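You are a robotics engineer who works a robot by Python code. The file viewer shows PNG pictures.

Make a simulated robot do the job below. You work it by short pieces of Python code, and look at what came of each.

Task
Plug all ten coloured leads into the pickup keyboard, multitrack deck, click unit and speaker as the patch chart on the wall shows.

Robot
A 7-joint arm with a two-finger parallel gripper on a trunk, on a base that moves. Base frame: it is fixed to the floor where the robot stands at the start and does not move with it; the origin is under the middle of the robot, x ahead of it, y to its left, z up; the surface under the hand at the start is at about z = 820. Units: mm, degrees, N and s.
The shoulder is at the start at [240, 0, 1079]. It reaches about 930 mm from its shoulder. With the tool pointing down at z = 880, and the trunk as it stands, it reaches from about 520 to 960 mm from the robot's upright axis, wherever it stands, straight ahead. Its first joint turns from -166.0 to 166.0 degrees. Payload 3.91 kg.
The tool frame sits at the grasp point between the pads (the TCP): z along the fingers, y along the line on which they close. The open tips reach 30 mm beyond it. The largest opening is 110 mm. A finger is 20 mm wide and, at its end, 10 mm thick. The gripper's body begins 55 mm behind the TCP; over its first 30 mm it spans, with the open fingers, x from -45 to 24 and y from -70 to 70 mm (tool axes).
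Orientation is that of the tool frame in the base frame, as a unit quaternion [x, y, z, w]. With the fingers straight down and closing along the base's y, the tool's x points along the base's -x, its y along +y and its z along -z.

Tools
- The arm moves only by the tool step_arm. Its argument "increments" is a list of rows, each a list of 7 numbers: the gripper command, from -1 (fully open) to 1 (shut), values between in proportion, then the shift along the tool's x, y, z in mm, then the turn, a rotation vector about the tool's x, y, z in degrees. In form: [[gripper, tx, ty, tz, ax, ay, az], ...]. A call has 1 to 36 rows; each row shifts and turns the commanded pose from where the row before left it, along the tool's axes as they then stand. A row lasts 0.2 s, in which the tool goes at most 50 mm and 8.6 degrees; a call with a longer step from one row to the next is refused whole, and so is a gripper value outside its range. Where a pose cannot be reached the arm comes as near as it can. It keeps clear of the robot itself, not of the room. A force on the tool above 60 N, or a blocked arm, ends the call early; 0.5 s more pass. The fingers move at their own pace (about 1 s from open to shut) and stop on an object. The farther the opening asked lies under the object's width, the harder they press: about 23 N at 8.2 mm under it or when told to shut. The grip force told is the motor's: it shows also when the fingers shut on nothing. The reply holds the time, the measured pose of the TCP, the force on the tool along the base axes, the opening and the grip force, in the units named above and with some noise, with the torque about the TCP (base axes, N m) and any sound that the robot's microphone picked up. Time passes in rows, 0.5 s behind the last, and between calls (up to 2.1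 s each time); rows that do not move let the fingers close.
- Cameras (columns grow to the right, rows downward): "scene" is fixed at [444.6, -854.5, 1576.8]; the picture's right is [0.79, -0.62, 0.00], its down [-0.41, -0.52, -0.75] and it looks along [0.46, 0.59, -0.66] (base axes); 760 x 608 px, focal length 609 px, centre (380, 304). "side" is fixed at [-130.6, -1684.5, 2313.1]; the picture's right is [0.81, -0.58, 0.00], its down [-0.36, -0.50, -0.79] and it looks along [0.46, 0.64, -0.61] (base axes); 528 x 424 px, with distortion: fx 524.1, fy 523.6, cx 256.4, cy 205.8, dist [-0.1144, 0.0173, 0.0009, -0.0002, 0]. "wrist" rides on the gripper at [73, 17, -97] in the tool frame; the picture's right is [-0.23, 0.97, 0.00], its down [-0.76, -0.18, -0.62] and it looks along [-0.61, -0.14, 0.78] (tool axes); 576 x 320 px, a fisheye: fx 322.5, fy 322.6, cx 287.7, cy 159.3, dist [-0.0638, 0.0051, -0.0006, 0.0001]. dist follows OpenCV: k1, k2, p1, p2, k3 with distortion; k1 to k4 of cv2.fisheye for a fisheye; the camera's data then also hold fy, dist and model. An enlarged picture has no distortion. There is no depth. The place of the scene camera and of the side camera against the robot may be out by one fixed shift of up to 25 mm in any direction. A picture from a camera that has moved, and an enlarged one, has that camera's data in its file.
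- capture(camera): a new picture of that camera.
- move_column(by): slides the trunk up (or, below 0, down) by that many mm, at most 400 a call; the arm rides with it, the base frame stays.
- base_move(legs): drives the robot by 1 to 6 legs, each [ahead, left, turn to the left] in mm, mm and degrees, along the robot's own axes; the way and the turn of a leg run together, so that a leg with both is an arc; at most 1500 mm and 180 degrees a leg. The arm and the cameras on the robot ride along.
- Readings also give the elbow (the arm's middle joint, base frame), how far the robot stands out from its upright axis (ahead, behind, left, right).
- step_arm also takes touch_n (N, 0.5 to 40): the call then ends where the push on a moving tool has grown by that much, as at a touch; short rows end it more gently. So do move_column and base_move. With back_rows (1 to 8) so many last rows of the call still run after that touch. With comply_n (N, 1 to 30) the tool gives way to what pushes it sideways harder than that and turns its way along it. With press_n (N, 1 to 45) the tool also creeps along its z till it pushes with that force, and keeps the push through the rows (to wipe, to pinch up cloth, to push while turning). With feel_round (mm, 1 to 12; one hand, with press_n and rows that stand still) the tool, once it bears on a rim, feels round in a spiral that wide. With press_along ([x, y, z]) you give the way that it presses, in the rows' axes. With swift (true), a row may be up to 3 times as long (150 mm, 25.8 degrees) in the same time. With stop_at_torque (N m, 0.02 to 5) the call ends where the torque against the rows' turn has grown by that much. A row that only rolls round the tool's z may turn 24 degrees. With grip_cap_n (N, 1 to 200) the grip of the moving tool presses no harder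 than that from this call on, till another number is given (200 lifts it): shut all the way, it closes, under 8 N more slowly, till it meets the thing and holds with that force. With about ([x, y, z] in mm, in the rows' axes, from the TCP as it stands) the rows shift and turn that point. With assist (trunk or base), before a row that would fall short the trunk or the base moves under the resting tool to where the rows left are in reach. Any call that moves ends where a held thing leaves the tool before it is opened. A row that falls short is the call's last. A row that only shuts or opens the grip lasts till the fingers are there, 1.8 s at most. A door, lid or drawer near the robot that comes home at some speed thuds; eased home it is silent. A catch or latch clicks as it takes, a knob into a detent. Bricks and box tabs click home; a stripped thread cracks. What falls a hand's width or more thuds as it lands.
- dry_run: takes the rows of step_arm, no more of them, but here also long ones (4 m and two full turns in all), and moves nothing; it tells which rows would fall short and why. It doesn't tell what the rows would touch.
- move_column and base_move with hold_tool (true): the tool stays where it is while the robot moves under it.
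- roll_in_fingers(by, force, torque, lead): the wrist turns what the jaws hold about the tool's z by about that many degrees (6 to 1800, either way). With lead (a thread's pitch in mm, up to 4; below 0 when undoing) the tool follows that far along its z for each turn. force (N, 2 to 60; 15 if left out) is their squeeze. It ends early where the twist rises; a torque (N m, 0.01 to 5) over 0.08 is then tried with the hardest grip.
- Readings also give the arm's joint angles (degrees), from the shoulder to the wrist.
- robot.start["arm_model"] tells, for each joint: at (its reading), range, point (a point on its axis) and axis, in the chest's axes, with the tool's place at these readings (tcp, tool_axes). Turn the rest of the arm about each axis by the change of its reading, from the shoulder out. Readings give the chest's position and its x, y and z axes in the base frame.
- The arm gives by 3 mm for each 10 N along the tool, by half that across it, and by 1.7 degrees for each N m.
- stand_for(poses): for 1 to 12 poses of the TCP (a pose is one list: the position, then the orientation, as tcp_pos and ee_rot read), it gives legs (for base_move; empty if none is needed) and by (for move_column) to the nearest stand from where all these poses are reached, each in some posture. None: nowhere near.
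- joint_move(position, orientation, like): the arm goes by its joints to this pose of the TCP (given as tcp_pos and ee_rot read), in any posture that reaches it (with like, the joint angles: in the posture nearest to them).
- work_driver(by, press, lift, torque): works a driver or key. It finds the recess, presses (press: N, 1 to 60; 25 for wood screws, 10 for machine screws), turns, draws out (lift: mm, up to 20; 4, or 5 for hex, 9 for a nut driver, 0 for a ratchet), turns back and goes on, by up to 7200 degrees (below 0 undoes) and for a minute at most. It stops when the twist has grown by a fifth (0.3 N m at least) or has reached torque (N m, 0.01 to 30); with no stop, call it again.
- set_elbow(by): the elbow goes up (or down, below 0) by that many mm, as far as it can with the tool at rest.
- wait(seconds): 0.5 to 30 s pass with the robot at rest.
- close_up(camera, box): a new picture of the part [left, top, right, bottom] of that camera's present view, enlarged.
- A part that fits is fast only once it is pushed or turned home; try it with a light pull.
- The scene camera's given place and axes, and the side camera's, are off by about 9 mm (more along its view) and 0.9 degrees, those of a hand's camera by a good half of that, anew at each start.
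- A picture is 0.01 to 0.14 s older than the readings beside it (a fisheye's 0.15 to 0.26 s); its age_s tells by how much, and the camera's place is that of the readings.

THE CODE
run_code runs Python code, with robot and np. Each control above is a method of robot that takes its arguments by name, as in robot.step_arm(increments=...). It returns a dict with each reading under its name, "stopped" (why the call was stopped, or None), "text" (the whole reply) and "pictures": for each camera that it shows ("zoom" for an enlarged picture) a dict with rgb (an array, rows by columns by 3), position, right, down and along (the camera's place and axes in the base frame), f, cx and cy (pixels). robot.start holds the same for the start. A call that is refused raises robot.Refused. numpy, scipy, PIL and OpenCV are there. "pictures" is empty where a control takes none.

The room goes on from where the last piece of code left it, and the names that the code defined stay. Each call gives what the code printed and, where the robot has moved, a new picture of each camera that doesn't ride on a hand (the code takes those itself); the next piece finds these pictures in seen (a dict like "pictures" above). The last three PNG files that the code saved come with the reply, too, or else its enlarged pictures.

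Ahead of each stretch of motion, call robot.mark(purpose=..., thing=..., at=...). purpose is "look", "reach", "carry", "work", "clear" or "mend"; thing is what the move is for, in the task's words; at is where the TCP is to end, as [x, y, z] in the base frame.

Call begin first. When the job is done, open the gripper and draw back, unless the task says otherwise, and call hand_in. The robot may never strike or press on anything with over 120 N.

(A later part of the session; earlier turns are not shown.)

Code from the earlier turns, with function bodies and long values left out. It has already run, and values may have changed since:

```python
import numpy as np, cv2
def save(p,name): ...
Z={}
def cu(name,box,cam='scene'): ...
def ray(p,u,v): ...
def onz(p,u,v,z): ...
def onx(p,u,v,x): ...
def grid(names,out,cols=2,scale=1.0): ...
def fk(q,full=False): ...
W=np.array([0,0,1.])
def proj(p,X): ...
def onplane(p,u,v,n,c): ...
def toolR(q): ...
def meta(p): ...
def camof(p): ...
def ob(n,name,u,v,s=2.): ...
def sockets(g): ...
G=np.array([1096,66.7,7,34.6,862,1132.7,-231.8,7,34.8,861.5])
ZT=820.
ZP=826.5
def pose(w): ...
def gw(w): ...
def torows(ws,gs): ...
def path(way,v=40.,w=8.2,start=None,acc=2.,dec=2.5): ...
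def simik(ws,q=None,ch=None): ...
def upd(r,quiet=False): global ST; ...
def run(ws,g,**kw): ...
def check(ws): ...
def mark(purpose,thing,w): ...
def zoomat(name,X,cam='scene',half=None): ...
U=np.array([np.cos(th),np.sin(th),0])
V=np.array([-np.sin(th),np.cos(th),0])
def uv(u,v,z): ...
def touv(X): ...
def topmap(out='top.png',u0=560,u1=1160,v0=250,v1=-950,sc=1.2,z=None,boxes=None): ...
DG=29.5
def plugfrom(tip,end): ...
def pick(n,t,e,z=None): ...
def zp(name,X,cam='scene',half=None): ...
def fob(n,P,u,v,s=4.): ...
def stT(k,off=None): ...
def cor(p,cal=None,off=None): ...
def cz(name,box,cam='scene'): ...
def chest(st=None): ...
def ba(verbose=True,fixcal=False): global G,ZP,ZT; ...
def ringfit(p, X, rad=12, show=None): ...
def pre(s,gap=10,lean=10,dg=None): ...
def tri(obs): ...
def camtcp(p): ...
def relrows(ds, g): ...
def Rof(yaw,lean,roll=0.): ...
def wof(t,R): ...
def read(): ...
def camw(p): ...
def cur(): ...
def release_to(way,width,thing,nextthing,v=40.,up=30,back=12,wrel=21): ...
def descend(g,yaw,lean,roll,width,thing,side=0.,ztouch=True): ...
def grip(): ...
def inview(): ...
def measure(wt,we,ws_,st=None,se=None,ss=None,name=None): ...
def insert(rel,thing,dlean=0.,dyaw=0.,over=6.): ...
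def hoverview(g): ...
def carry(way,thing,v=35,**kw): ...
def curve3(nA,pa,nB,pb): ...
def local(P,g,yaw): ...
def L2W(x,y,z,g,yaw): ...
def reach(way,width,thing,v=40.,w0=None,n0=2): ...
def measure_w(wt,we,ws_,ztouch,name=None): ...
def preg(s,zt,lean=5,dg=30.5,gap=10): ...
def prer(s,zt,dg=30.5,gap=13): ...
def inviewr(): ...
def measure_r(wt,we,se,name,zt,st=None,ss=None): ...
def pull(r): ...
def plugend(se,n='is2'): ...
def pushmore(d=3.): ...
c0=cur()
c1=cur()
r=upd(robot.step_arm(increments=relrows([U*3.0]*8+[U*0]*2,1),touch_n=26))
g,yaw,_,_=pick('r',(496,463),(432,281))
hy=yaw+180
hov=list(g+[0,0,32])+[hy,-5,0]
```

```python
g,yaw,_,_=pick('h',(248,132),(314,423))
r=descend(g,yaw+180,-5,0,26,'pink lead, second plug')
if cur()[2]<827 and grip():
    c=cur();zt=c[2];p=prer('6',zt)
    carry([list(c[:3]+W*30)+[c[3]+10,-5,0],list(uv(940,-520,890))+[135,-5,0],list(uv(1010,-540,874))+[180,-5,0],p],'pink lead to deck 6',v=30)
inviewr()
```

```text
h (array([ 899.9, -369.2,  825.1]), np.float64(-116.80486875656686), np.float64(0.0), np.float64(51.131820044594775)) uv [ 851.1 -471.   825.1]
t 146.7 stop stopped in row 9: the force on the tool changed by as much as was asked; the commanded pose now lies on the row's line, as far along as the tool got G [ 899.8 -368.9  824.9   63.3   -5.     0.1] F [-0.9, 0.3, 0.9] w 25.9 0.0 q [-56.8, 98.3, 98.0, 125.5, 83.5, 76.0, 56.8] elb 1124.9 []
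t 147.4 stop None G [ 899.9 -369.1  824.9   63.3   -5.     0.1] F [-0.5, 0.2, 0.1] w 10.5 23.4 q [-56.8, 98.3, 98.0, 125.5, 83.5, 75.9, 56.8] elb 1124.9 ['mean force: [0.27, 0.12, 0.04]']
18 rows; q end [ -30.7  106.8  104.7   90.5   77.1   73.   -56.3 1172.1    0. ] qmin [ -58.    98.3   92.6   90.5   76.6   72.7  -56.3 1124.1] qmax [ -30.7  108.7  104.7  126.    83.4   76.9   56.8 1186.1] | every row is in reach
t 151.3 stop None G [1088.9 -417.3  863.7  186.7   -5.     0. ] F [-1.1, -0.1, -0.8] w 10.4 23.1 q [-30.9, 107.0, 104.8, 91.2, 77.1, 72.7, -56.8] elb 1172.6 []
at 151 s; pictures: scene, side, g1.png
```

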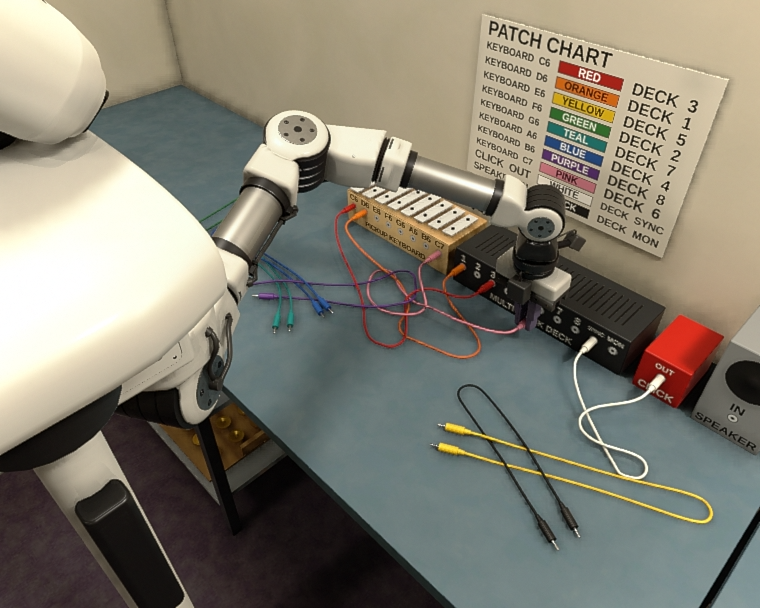

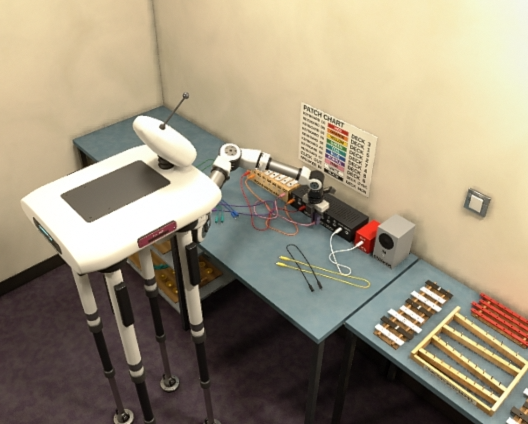

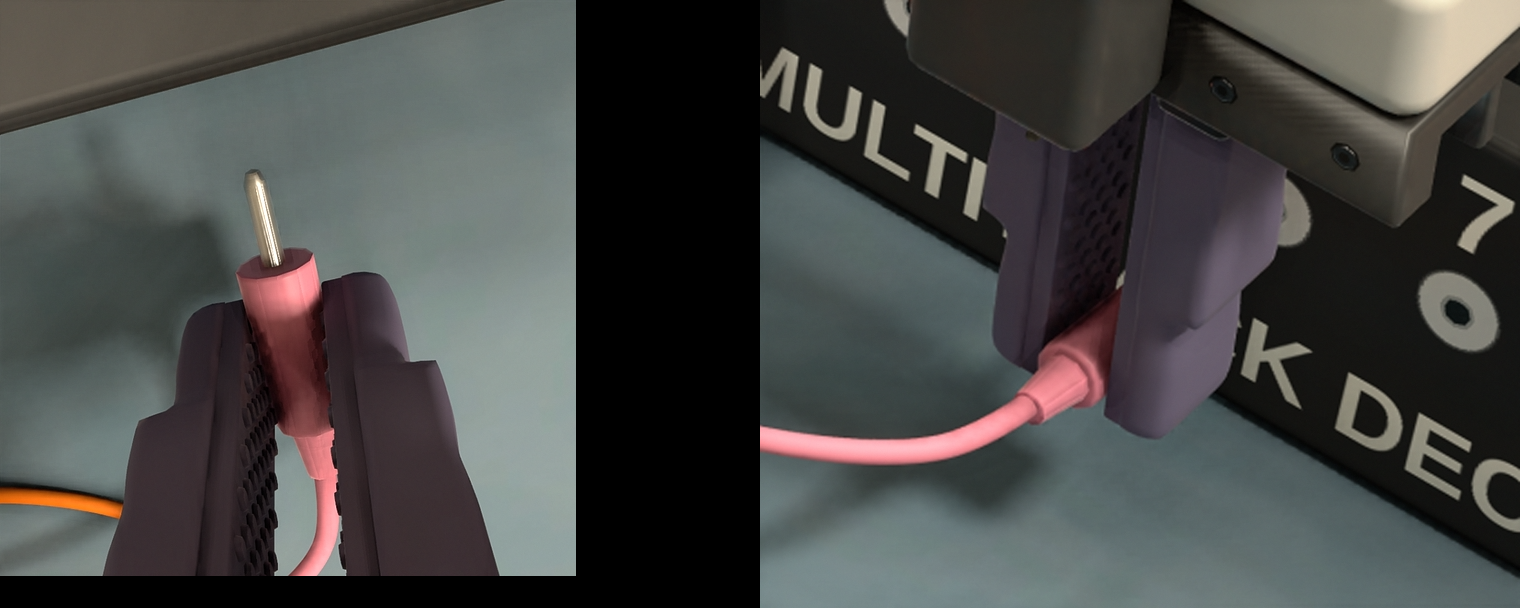

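```python
def insert(rel,thing,dlean=0.,dyaw=0.,over=4.8):
    rel=rel-W*.6;c0=cur();lat=rel-U*(rel@U);gap=rel@U
    mark('work',thing,list(c0[:3]+rel+U*15)+list(c0[3:]))
    a=max(gap-3,0);rest=gap-a+14+over;n=int(np.ceil(rest/3))
    ds=[list(lat*.65+U*a*.4)+[dyaw*.6,dlean*.6,0],list(lat*.35+U*a*.6)+[dyaw*.4,dlean*.4,0]]+[U*rest/n]*n+[U*0]*2
    r=upd(robot.step_arm(increments=relrows(ds,1),touch_n=25));print('went',touv(cur()[:3]-c0[:3]),'needed',round(gap+14.5,1))
    if 'snap' in r['text']: pull(r);print('after pull',touv(cur()[:3]-c0[:3]));return True
    return False
def measure_r(wt,we,se,name,zt,st=None,ss=None):
    end,e3=tri([('i2',*we),('is2',*se)]);c=cur();cw=camw(Z['i2'])
    tipw=onz(cor(Z['i2']),*wt,end[2]-.6)
    tip,e1=tri([('i2',*wt),('is2',*st)]) if st else (tipw,None)
    so=sockets(G)['S'+name]
    if ss: print('socket by scene',touv(onplane(cor(Z['is2']),*ss,U,so@U)))
    print('tip',touv(tip),e1,'tipw',touv(tipw),'end',touv(end),e3,'model',touv(so),'yaw,pitch,len',np.array(plugfrom(tip,end)[1:]),'G',touv(c),'cw',touv(cw),'dz by touch',round(zt+38.7-c[2],1))
    rel=so-tip;rel[2]=.5*(rel[2]-.6+zt+38.7-c[2])+.6
    # take half of the disagreement between the two cameras from the scene camera
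    o,d=ray(cor(Z['is2']),*se);rel-=.5*V*(((o+d*((end-o)@d))-end)@V)
    print('rel',touv(rel));return rel
rel=measure_r((252,171),(326,473),(270,406),'6',zt,None,(698,311))
if np.abs(touv(rel)[1:]).max()<3: print(insert(rel,'pink plug into deck 6'))
inviewr()
```

```text
socket by scene [1077.9 -576.3  864. ]
tip [1063.4 -540.6  863.7] None tipw [1063.4 -540.6  863.7] end [1011.8 -540.8  864.3] [0.2, 0.7] model [1077.9 -541.1  864.2] yaw,pitch,len [ 6.9 -0.7 51.6] G [1033.2 -540.6  863.7] cw [1033.7 -540.5  863.3] dz by touch -0.1
rel [14.5 -0.1  0.5]
t 154.0 stop None G [1116.8 -413.7  864.4  186.7   -4.2   -0.2] F [-16.5, -0.5, 1.6] w 10.4 22.9 q [-27.6, 105.2, 105.3, 83.0, 76.1, 74.8, -51.9] elb 1162.0 ['mean force: [-15.48, 0.67, 1.43]', 'heard: snap']
went [28.2  0.4  0.7] needed 29.0
t 154.9 stop None G [1117.5 -414.6  864.5  186.7   -5.2    0. ] F [1.8, 2.5, 0.2] w 10.4 22.8 q [-28.1, 105.5, 105.2, 84.3, 76.8, 73.8, -52.9] elb 1165.4 ['mean force: [1.14, 0.57, -0.37]']
after pull [28.7 -0.7  0.8]
True
at 155 s; pictures: scene, side, g1.png
```

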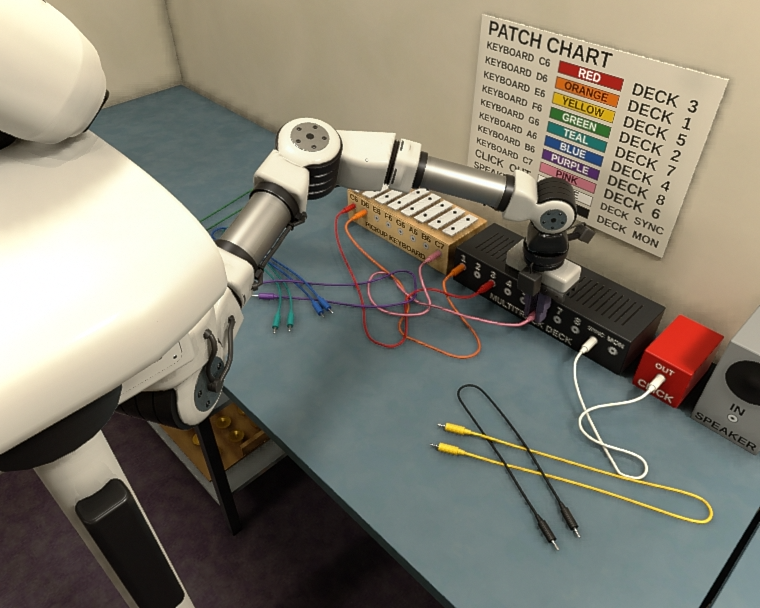

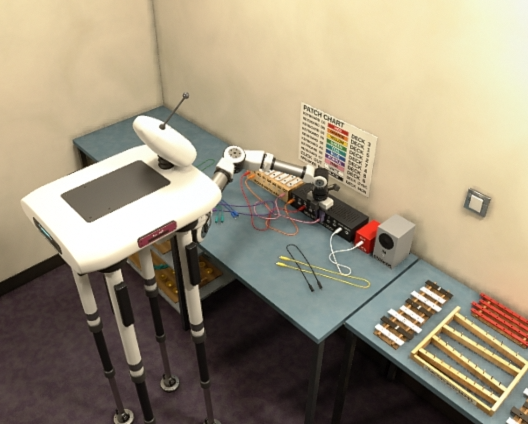

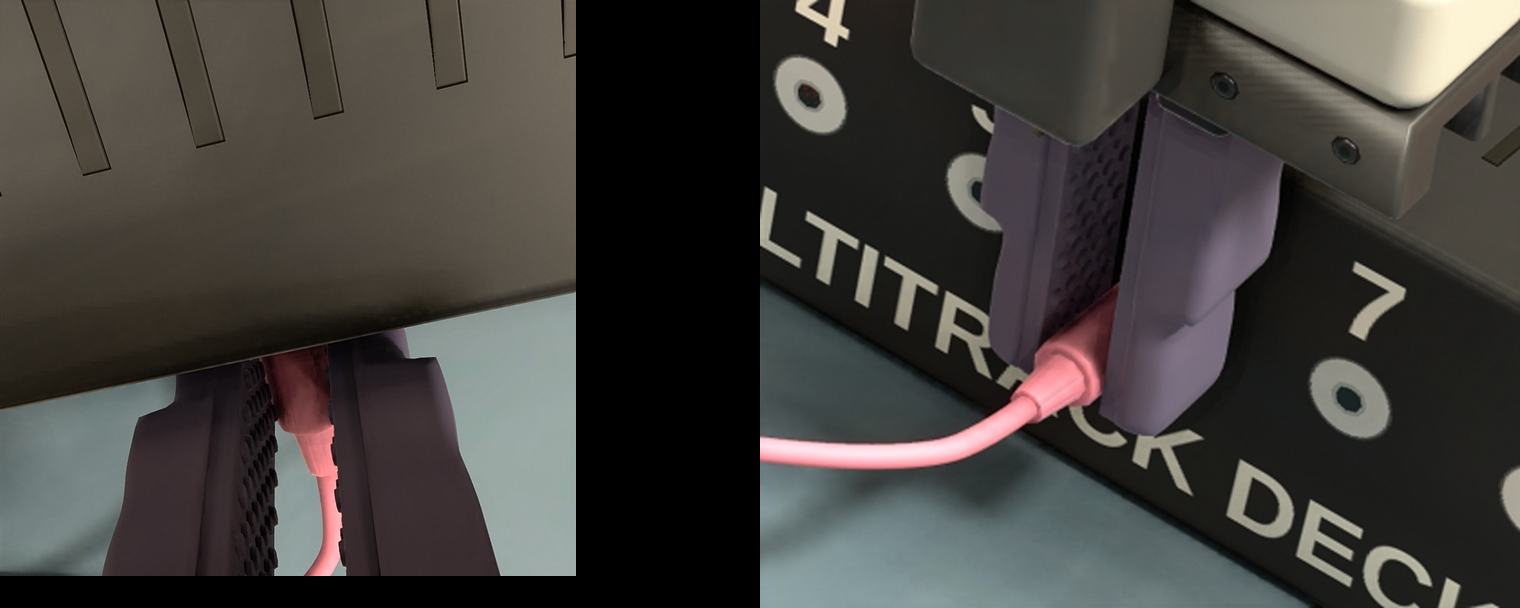

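```python
topmap();zp('r',uv(800,-170,826),half=48);zp('r2',uv(950,-290,830),half=68);grid(['r','r2'],'g2.png')
```

```text
at 155 s; pictures: top.png, g2.png
```

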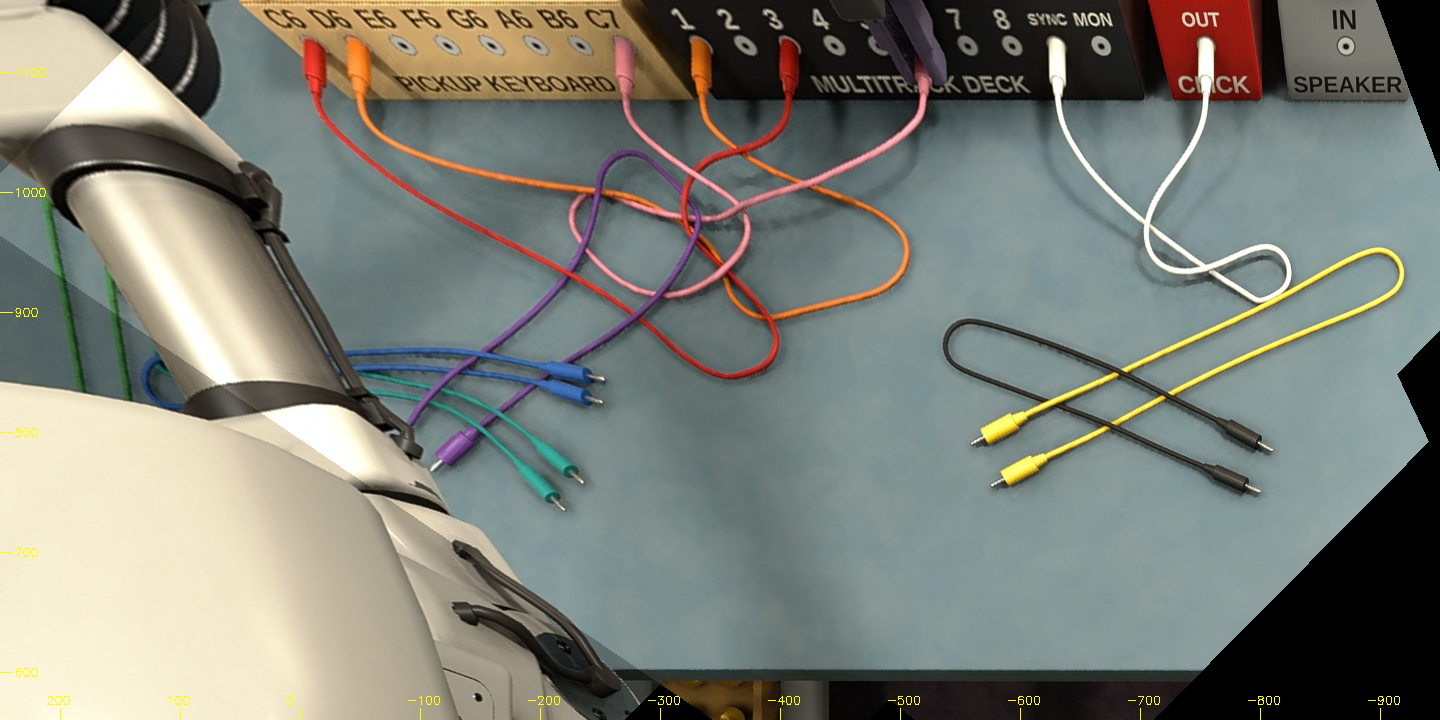

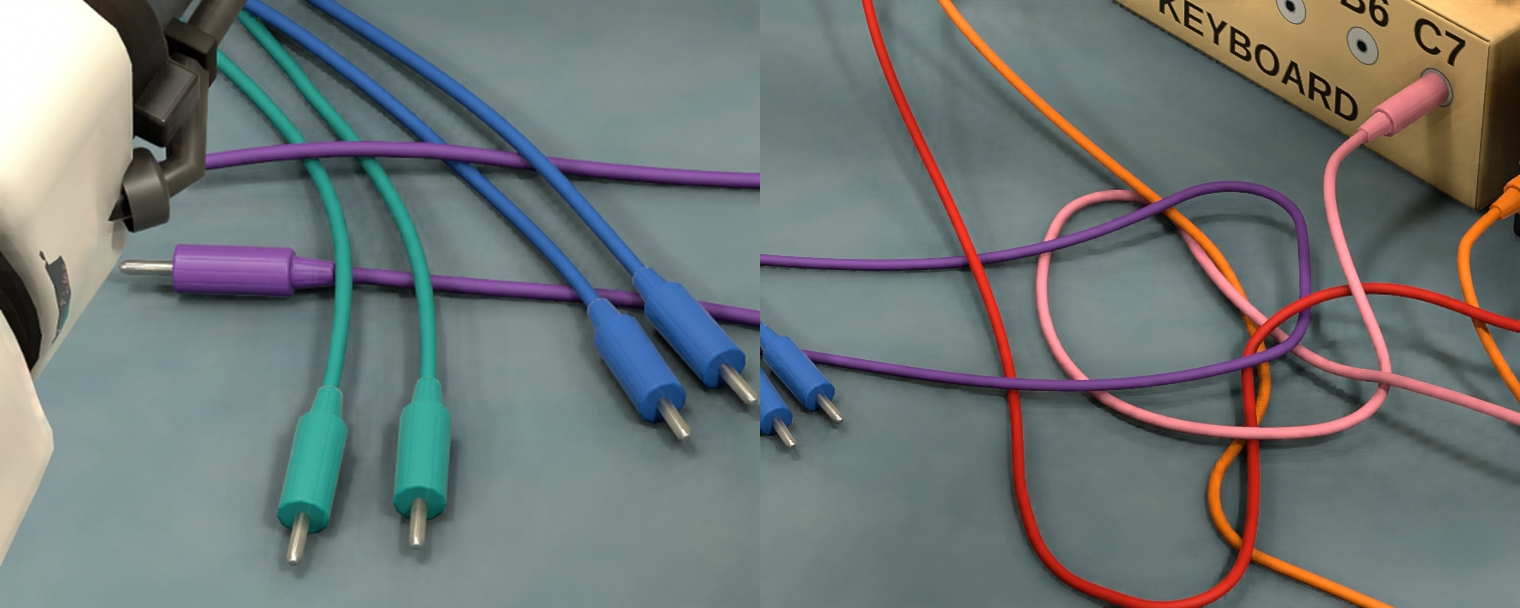

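```python
zp('r',uv(835,-210,826),half=36);grid(['r'],'g1.png',cols=1)
```

```text
at 155 s; pictures: g1.png
```

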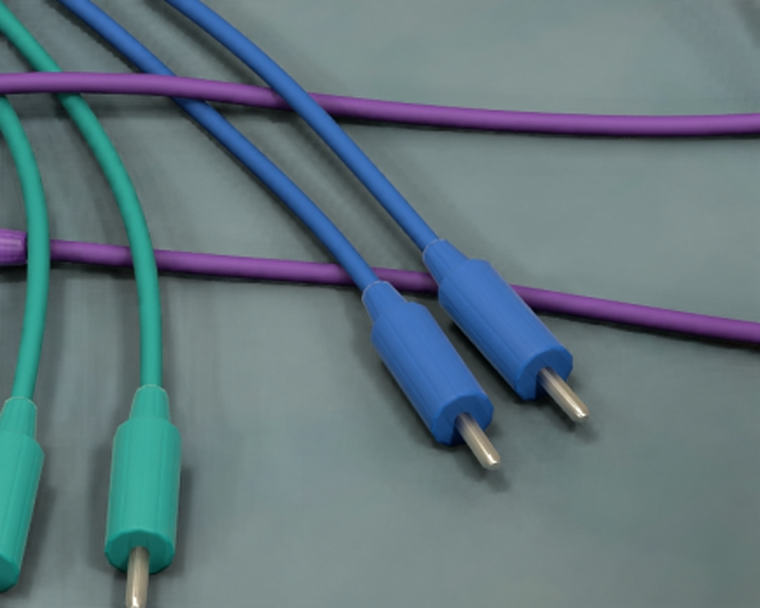

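```python
pc=cor(Z['r'])
gB2,yB2,_,_=pick('r',(584,418),(434,246));gB1,yB1,_,_=pick('r',(494,467),(375,289))
P2=np.array([onz(pc,*px,ZT+2.2) for px in [(250,266),(400,280),(520,297),(600,309),(700,324)]])
B1=np.array([onz(pc,*px,ZP) for px in [(494,467),(463,420),(392,315),(375,289),(330,235),(280,185)]]);B2=np.array([onz(pc,*px,ZP) for px in [(584,418),(545,373),(456,272),(434,246),(380,187),(330,132)]])
print('in B2 frame: purple',local(P2,gB2,yB2),'B1',local(B1,gB2,yB2),sep='\n')
print('in B1 frame: purple',local(P2,gB1,yB1),'B2',local(B2,gB1,yB1),sep='\n')
```

```text
r (array([ 869.2, -126.3,  825.1]), np.float64(-95.22539421017659), np.float64(0.0), np.float64(55.24254142155659)) uv [ 848.7 -226.1  825.1]
r (array([ 852.3, -128.4,  825.1]), np.float64(-100.4304599528917), np.float64(0.0), np.float64(53.324794200348705)) uv [ 831.7 -226.2  825.1]
in B2 frame: purple
[[-41.3 -28.8   2.2]
 [-23.   -7.9   2.2]
 [ -7.1   8.1   2.2]
 [  3.6  18.5   2.2]
 [ 17.   31.6   2.2]]
B1
[[ 33.7 -19.4   5.8]
 [ 20.  -18.1   5.8]
 [-11.5 -15.3   5.8]
 [-19.4 -14.5   5.8]
 [-37.1 -14.4   5.8]
 [-54.6 -15.5   5.8]]
in B1 frame: purple
[[-43.6 -16.2   2.2]
 [-27.3   6.3   2.2]
 [-12.9  23.6   2.2]
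 [ -3.2  35.    2.2]
 [  8.9  49.2   2.2]]
B2
[[ 25.9  19.1   5.8]
 [ 11.8  17.8   5.8]
 [-20.7  14.7   5.8]
 [-29.1  14.1   5.8]
 [-49.   11.8   5.8]
 [-67.9   9.8   5.8]]
at 155 s; pictures: none, as the robot has not moved
```

```python
g,yaw,_,_=plugfrom(uv(690,-22,ZP),uv(738,-45,ZP));print(g,yaw)
hov=list(g+[0,0,45])+[yaw,5,0]
way=[list(uv(930,-380,925))+[178,0,0],list(uv(770,-110,915))+[166,4,0],hov]
c=cur();a=c.copy();a[:3]+=W*34-U*12
ws=path([a]+way);print(check(ws))
o=simik(ws);print(o[::4])
```

```text
[716.4  48.3 825.1] 161.0478124485582
19 rows; q end [-110.2  105.2   97.2  112.    80.5   82.3   25.9 1169.     0. ] qmin [-110.2  105.2   91.3   84.1   69.3   73.8  -53.8 1165.4] qmax [ -28.   113.3  105.3  118.3   80.5   84.1   25.9 1219.3] | every row is in reach
True
[[ -28.   105.4  105.3   84.1   76.9   73.8  -52.8 1165.4    0. ]
 [ -42.   112.    98.8   99.1   71.8   76.4  -50.5 1208.4    0. ]
 [ -66.2  113.3   93.6  113.3   69.3   78.4  -33.9 1219.3    0. ]
 [ -88.7  111.7   91.3  118.3   70.7   81.4  -11.5 1211.2    0. ]
 [-105.7  108.4   92.9  114.7   75.4   84.1   15.3 1190.8    0. ]]
at 155 s; pictures: scene, side
```

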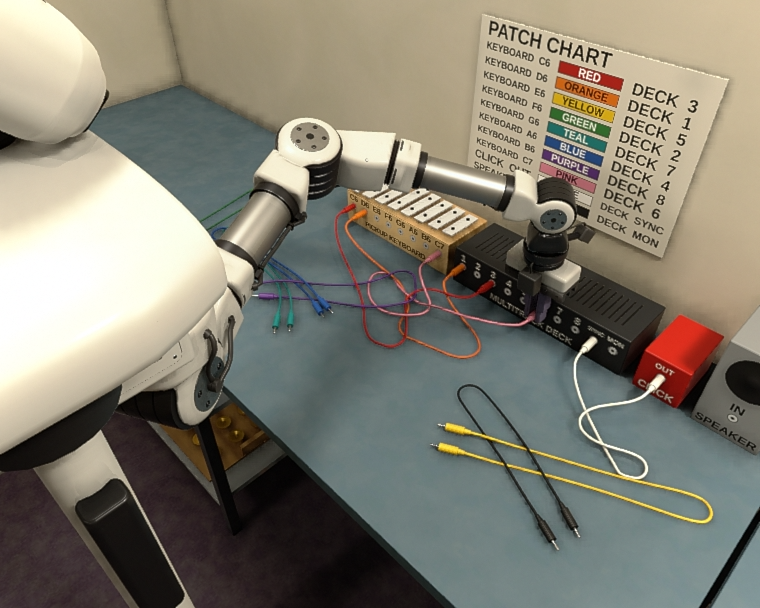

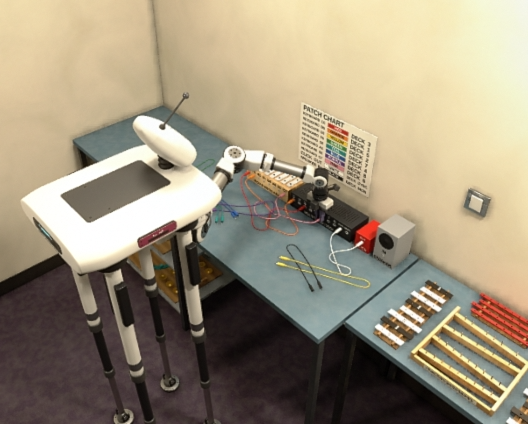

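```python
release_to(way,26,'pink plug in deck 6','purple lead, first plug',up=34)
r=robot.capture(camera='wrist');save(r['pictures']['wrist'],'w.png')
zp('h',g,'wrist',half=95);cz('sd',[60,110,300,300],'side');grid(['h','sd'],'g1.png')
```

```text
19 rows; q end [-110.2  105.2   97.2  112.    80.5   82.3   25.9 1169.     0. ] qmin [-110.2  105.2   91.3   84.1   69.3   73.8  -53.8 1165.4] qmax [ -28.   113.3  105.3  118.3   80.5   84.1   25.9 1219.3] | every row is in reach
t 160.1 stop None G [715.2  46.6 868.4 160.8   5.4   0.1] F [0.4, 0.7, -0.5] w 25.5 0.1 q [-110.6, 102.2, 94.8, 112.4, 82.7, 85.9, 25.4] elb 1149.5 []
at 160 s; pictures: scene, side, w.png, g1.png
```

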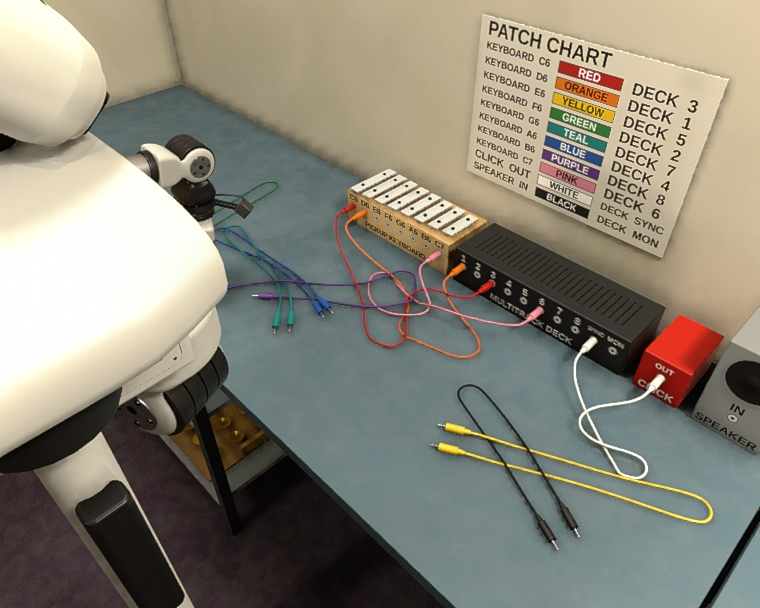

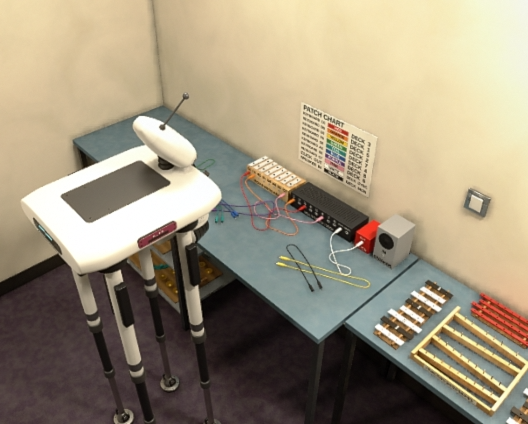

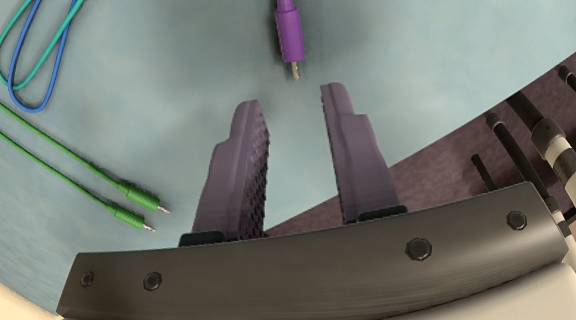

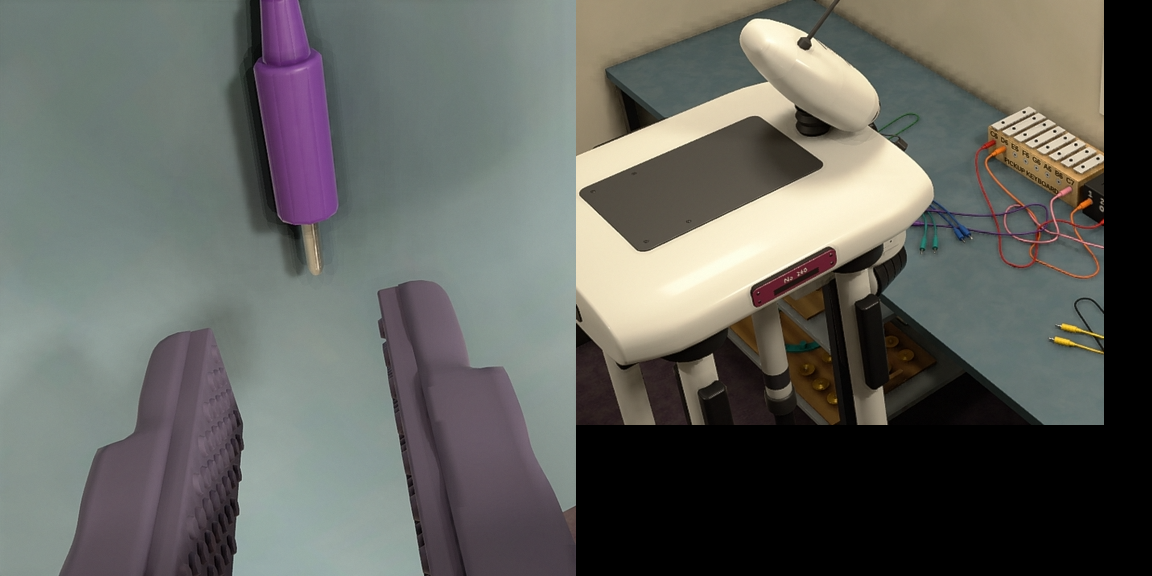

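```python
def picktip(n,t,e):
    p=cor(Z[n]);a=onz(p,*t,ZP);b=onz(p,*e,ZP);d=(a-b)/np.linalg.norm(a-b);g=a-d*(DG-.3);yaw=np.degrees(np.arctan2(d[1],d[0]));print(g,yaw,np.linalg.norm(a-b),touv(g));return g,yaw
g,yaw=picktip('h',(316,275),(279,0))
r=descend(g,yaw,5,0,26,'purple lead, first plug')
if cur()[2]<828 and grip():
    c=cur();zt=c[2];p=preg('B6',zt)
    carry([list(c[:3]+W*35+U*5)+[c[3]-8,5,0],list(uv(850,-110,925))+[90,5,0],list(uv(975,-235,915))+[28,5,0],list(uv(1025,-270,885))+[8,5,0],p],'purple lead to keyboard B6',v=32)
inview()
```

```text
[735.   34.6 825.1] 155.45392115382543 50.22416918968466 [734.  -50.8 825.1]
t 163.1 stop None G [734.6  36.7 825.2 155.5   5.1   0.1] F [-0.8, -0.1, 2.3] w 25.7 0.0 q [-107.3, 98.9, 99.2, 112.7, 87.4, 82.7, 27.0] elb 1126.3 []
t 164.1 stop None G [734.8  37.1 825.3 155.5   5.1  -0. ] F [-0.1, 1.4, 3.0] w 10.8 23.3 q [-107.3, 99.0, 99.2, 112.7, 87.5, 82.6, 26.9] elb 1126.3 ['mean force: [0.01, 0.68, 2.31]']
22 rows; q end [ -59.    94.    91.6   88.2   88.4   84.2  151.2 1100.7    0. ] qmin [-107.6   94.    87.3   88.2   81.5   82.6   26.9 1100.7] qmax [ -59.   103.5   99.3  112.8   88.4   88.9  151.2 1161.1] | every row is in reach
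t 169.1 stop None G [1063.6 -149.5  864.4    6.7    5.4   -0.2] F [0.3, 0.3, 0.1] w 10.8 23.1 q [-59.2, 94.4, 91.8, 88.1, 88.0, 83.5, 151.3] elb 1102.0 []
at 173 s; pictures: scene, side, g1.png
```

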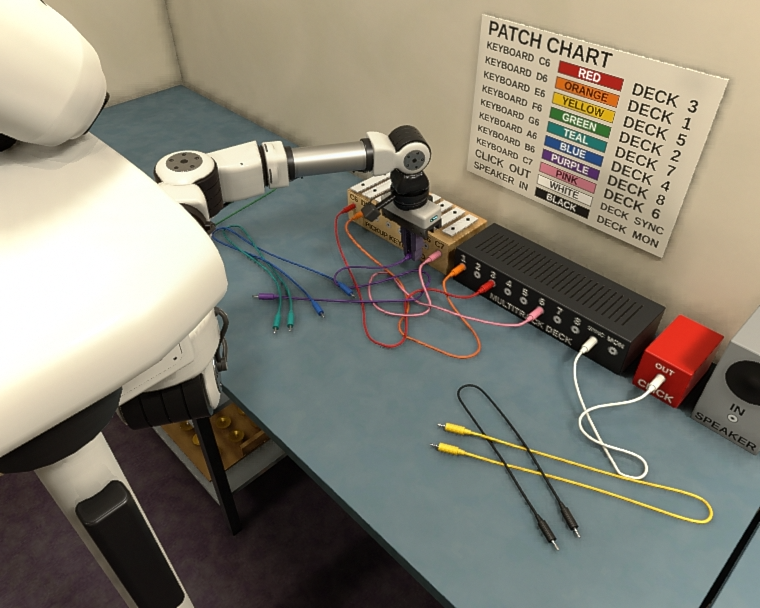

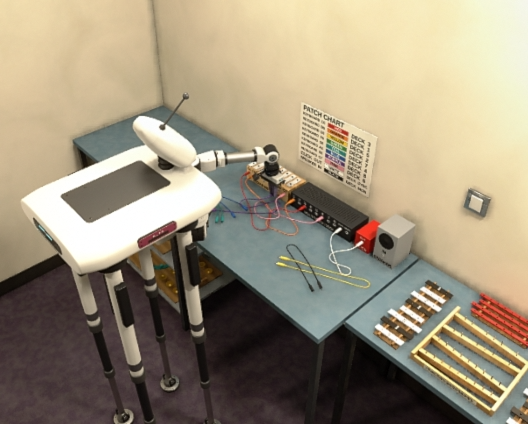

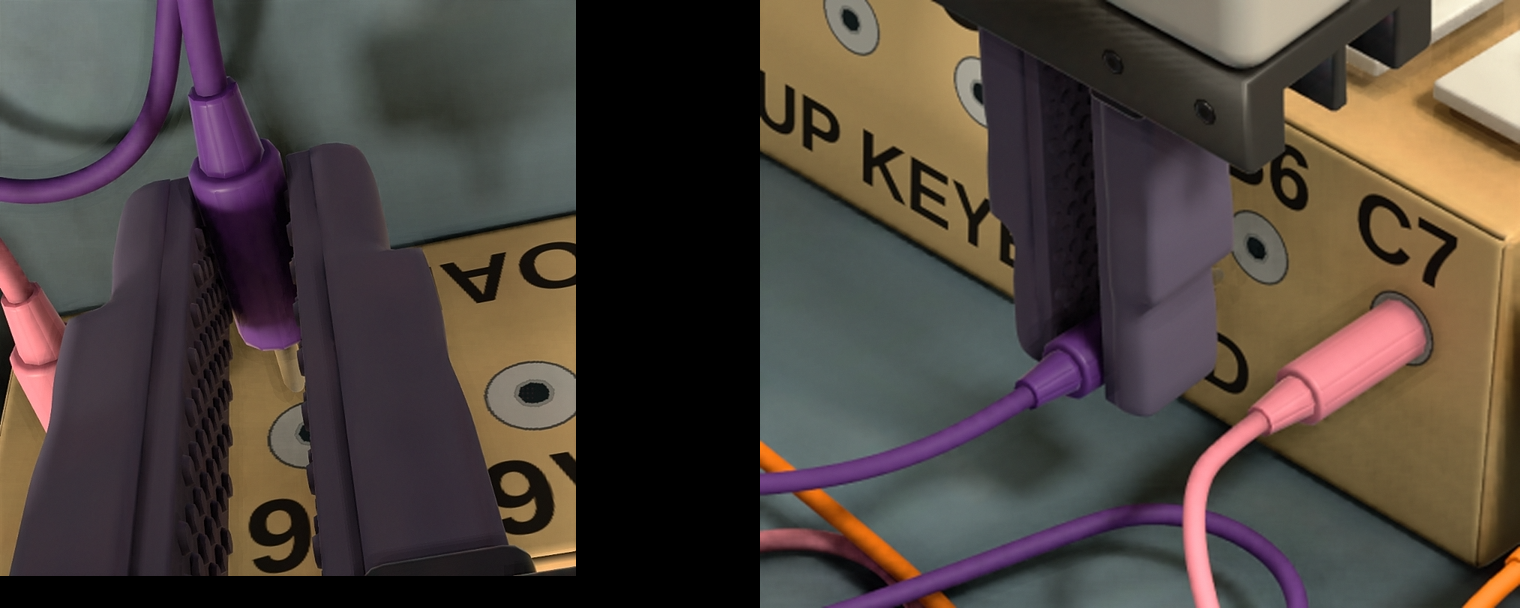

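```python
rel=measure((295,391),(212,89),(308,435),(462,273),(266,394),(499,248),'B6');rel2=measure_w((295,391),(212,89),(308,435),zt-.3)
rel=(rel+rel2)/2
if np.abs(touv(rel)[1:]).max()<3: print(insert(rel,'purple plug into keyboard B6'))
topmap();zp('r',uv(865,-190,826),half=52);inview();grid(['r','is2'],'g1.png')
```

```text
tip [1065.9 -273.4  863.9] [0.4, 1.3] end [1014.3 -273.3  864.7] [0.3, 0.9] sock [1076.  -273.2  864. ] [0.5, 1.5] yaw,pitch,len [ 6.6 -0.9 51.6] rel [10.1  0.2  0. ] tip-G [26.8 -1.7 -0.5]
model [1078.7 -271.1  863.4]
tip [1068.4 -273.7  860.7] end [1015.5 -273.6  861.7] sock [1078.1 -273.5  861.4] len 52.9 yaw 6.5 rel [ 9.6  0.2 -0.2] tip-G [29.8 -0.4 -1.5]
t 175.1 stop None G [1088.2 -145.9  863.9    6.6    4.8   -0.3] F [-12.0, -3.7, 3.0] w 10.8 22.7 q [-54.9, 94.0, 92.1, 81.0, 87.5, 84.1, 154.3] elb 1100.0 ['mean force: [-12.45, -3.24, 1.78]', 'heard: snap']
went [24.9  0.7 -0.5] needed 24.4
t 176.0 stop None G [1088.2 -146.1  863.8    6.7    5.8   -0.1] F [4.1, 1.3, 1.0] w 10.8 22.6 q [-55.7, 94.1, 92.0, 82.3, 88.1, 83.3, 153.6] elb 1098.7 ['mean force: [3.31, 1.1, 1.44]']
after pull [24.8  0.5 -0.6]
True
at 176 s; pictures: scene, side, top.png, g1.png
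```

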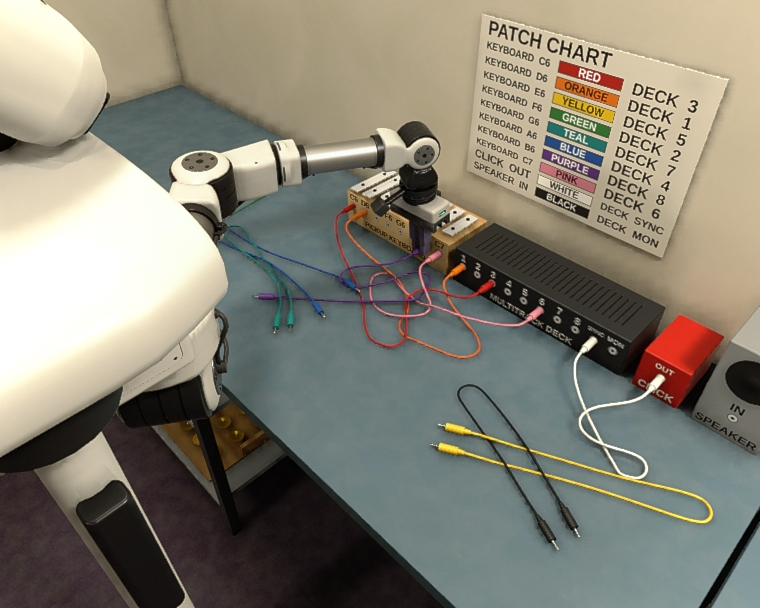

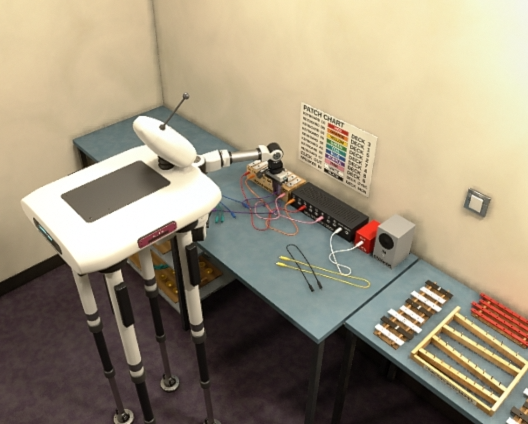

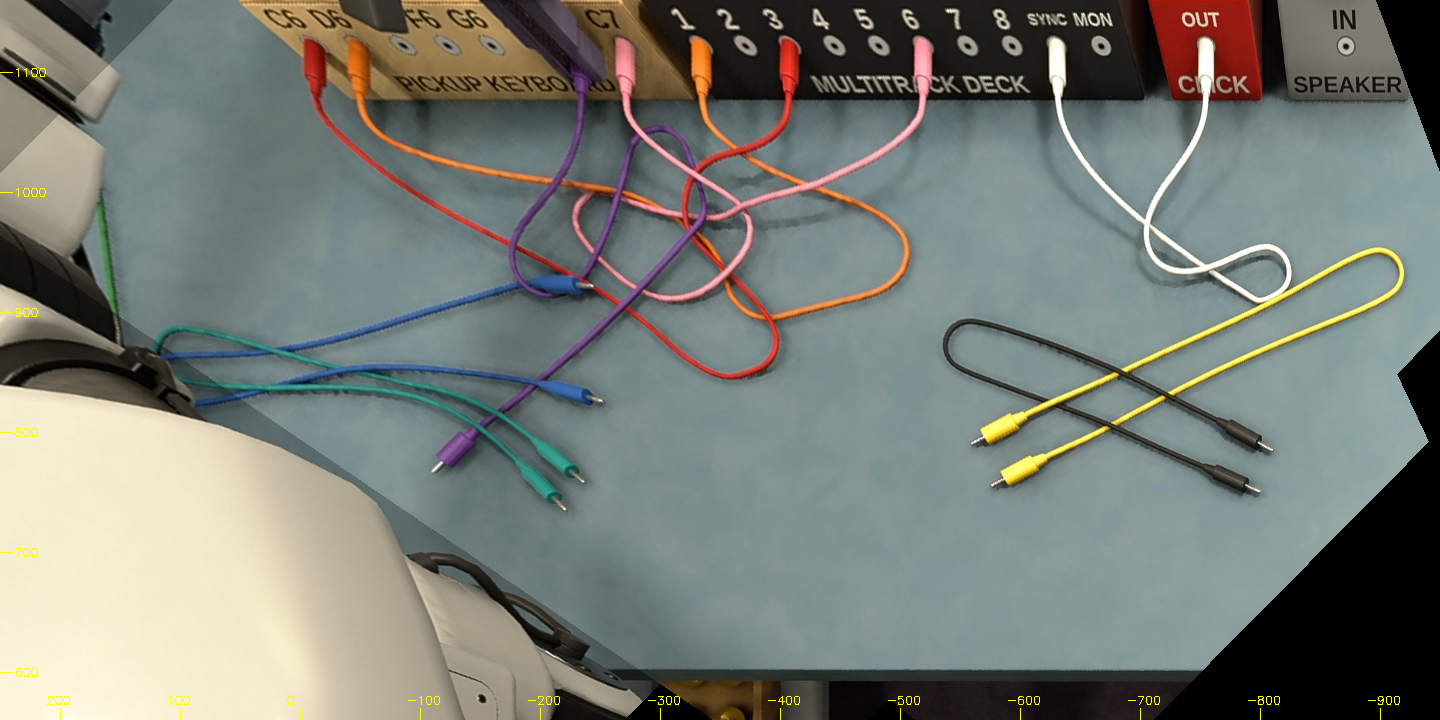

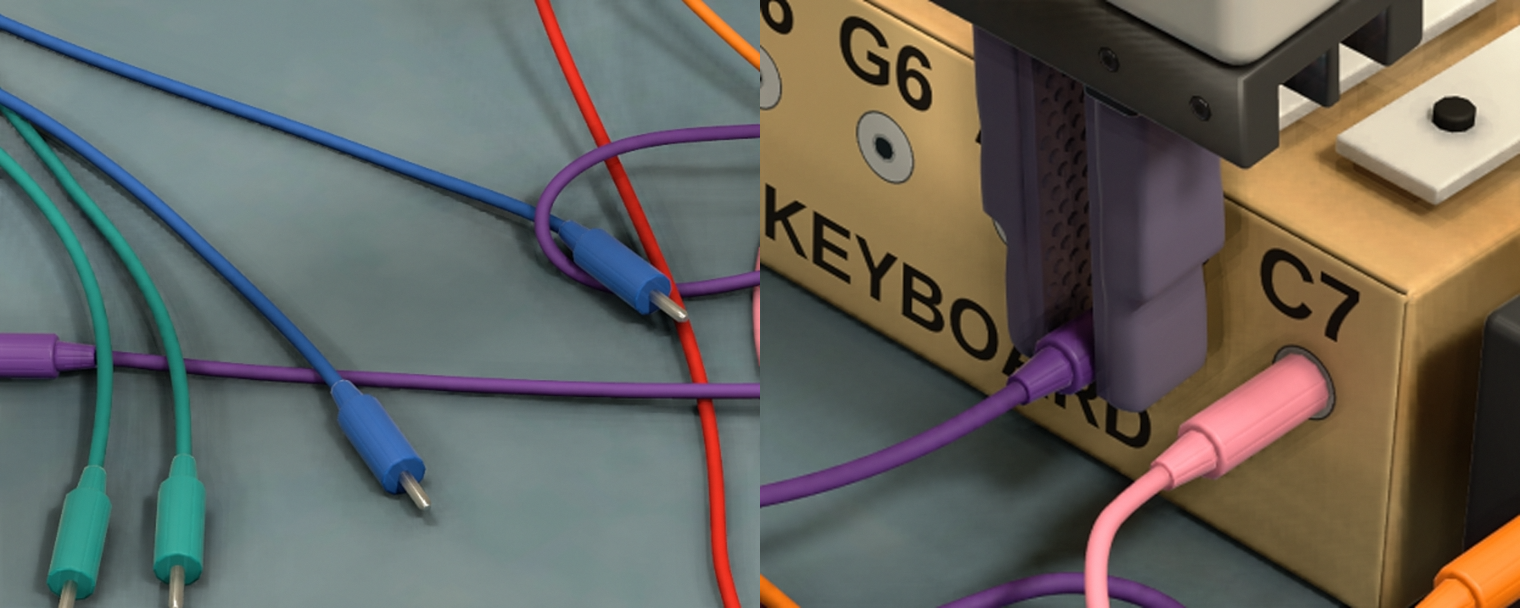

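```python
g,yaw,_,_=pick('r',(687,319),(560,224),z=ZP+3);hy=yaw+180
hov=list(g+[0,0,48])+[hy,-5,0]
release_to([list(uv(975,-235,912))+[60,0,0],hov],21,'purple plug in keyboard B6','blue lead, first plug',up=36)
zp('h',g,'wrist',half=90);zp('hs',g+[0,0,10],half=32);grid(['h','hs'],'g1.png')
```

```text
r (array([ 938.5, -112.9,  828.1]), np.float64(-86.49110737290819), np.float64(0.0), np.float64(52.78397298778802)) uv [ 919.1 -220.8  828.1]
14 rows; q end [ -77.9   98.1   91.9  103.8   77.9   84.4   68.3 1125.3    0. ] qmin [ -77.9   94.1   89.2   82.5   77.8   83.3   68.3 1100.2] qmax [ -55.8  100.3   92.   103.8   88.1   89.4  153.5 1140.3] | every row is in reach
t 180.5 stop None G [ 936.3 -113.2  876.8   93.7   -5.1    0.4] F [0.2, 0.1, -0.3] w 20.6 0.0 q [-78.0, 98.6, 92.2, 103.9, 77.2, 84.3, 68.2] elb 1126.3 []
at 180 s; pictures: scene, side, g1.png
```

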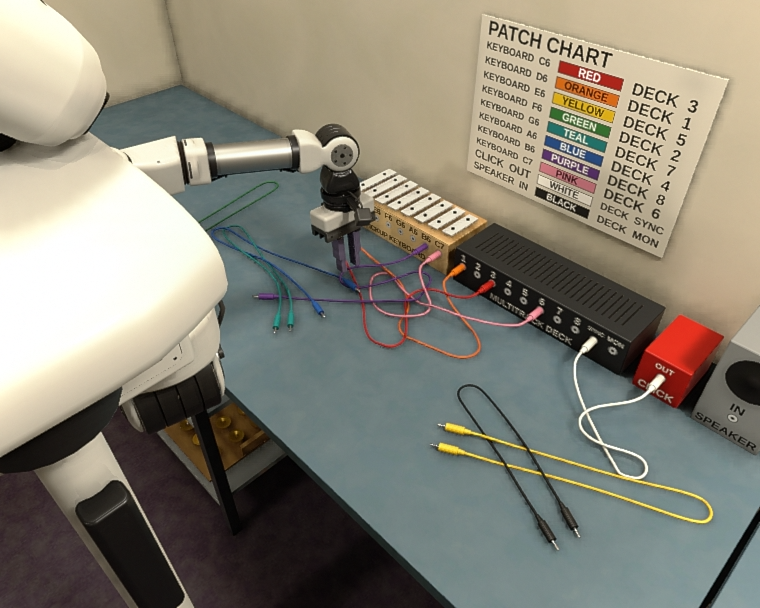

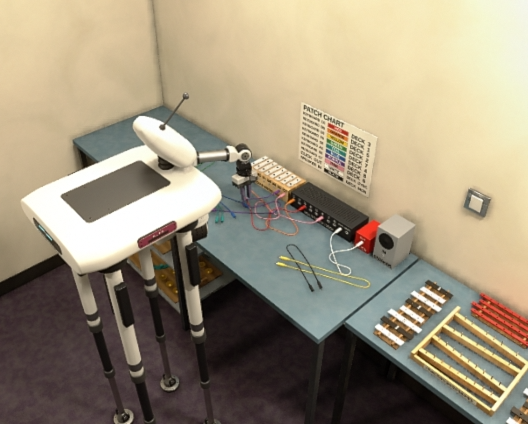

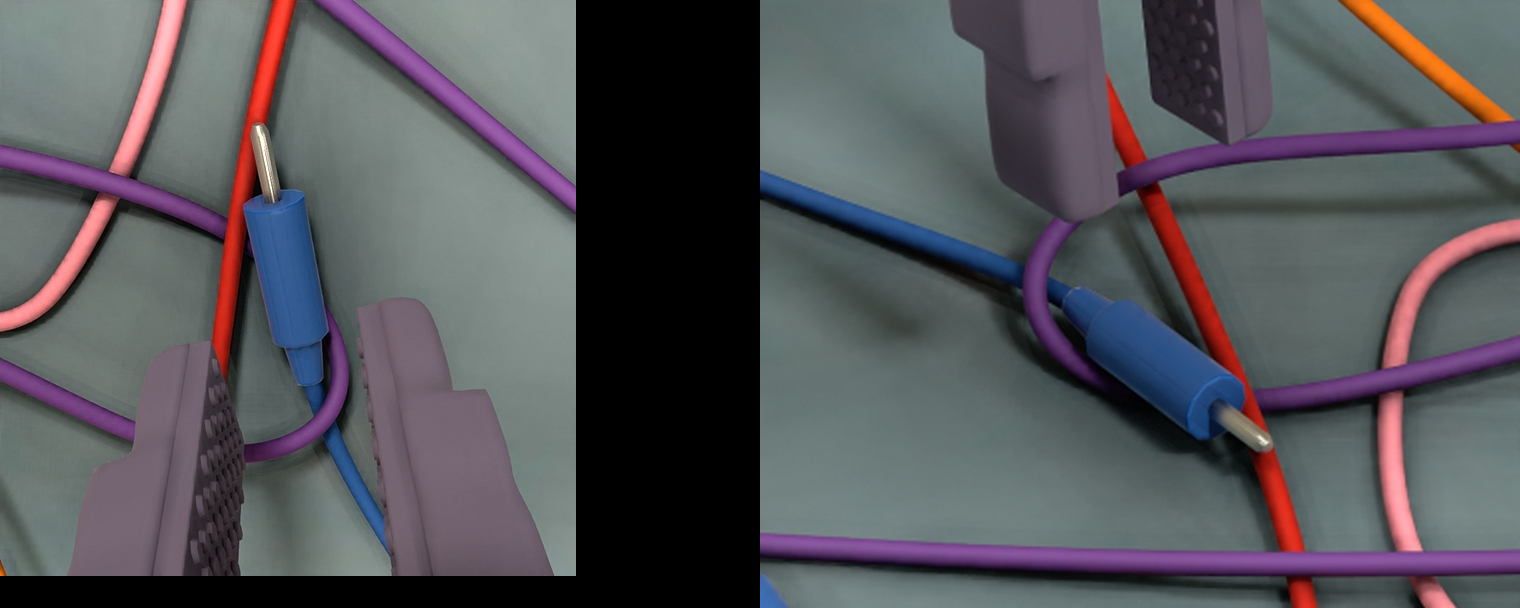

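```python
tip,e1=tri([('h',259,124),('hs',510,446)]);end,e2=tri([('h',311,380),('hs',310,296)])
g,yaw,pit,ln=plugfrom(tip,end);print(g,yaw,pit,ln,e1,e2,local(np.array([tip,end]),g,yaw))
rc=curve3('hs',[(340,65),(395,200),(450,320),(490,410),(520,500),(543,600)],'h',[(275,40),(255,130),(238,210),(230,270),(222,330)])
print('red',local(rc,g,yaw),rc[:,3])
p1=curve3('hs',[(758,350),(630,380),(500,400),(430,402),(360,390),(315,365),(285,325),(276,285)],'h',[(50,163),(120,187),(190,212),(330,320),(340,370)])
print('purple low',local(p1,g,yaw),p1[:,3])
p2=curve3('hs',[(285,325),(276,285),(290,240),(330,200),(400,170),(480,152),(600,142),(758,133)],'h',[(336,400),(315,432),(280,450),(250,453),(120,428),(50,395)])
print('purple up',local(p2,g,yaw),p2[:,3]);print(local(cur(),g,yaw),local(camw(Z['h']),g,yaw))
```

```text
[ 937.3 -115.6  830.1] -87.80743512284214 0.6914054134982427 50.63941368150686 [0.2, 0.5] [0.2, 0.6] [[ 28.8   0.   11.2]
 [-21.8   0.   10.5]]
red [[40.5 -5.4  5.1]
 [27.3  1.   7.7]
 [14.2  7.3  7.7]
 [ 3.7 11.3  8.9]
 [-7.7 15.7  9.8]] [0.  0.  0.  0.  0.1]
purple low [[ 29.4  39.5   7.3]
 [ 22.2  28.6   4.8]
 [ 14.7  17.    3.3]
 [-12.2  -5.7   3.8]
 [-21.9  -6.    7.6]] [0.1 0.  0.1 0.1 0.1]
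purple up [[-17.4  -5.1  30.7]
 [-32.3   1.4  12.9]
 [-33.1   9.   16.9]
 [-30.7  14.7  20.4]
 [-17.9  37.8  24.7]
 [ -7.3  48.   27. ]] [0.  0.6 0.  0.1 0.1 0.1]
[[-2.4 -0.8 57.5]] [[-2.4 -0.8 57.3]]
at 180 s; pictures: none, as the robot has not moved
```

```python
hy=yaw+180;Rg=Rof(hy,-5,-15);zt_=Rg[:,2]
tg=g+zt_*0.8
ws=path([list(tg-zt_*24)+[hy,-5,-15],list(tg)+[hy,-5,-15]],v=6,w=4,acc=1,dec=2.5)
mark('reach','blue lead, first plug',list(tg)+[hy,-5,-15])
run(ws,gw(19),touch_n=2.5);print(local(cur(),g,yaw))
zp('h',g,'wrist',half=75);zp('hs',g+[0,0,5],half=30);grid(['h','hs'],'g1.png')
```

```text
t 183.6 stop stopped in row 11: the force on the tool changed by as much as was asked; the commanded pose now lies on the row's line, as far along as the tool got G [ 937.3 -115.3  829.6   92.1   -5.   -15. ] F [-0.1, -1.0, 0.7] w 19.1 0.1 q [-86.8, 92.2, 95.0, 114.8, 91.4, 68.8, 67.3] elb 1089.8 []
[[-0.3  0.1 10.4]]
at 184 s; pictures: scene, side, g1.png
```

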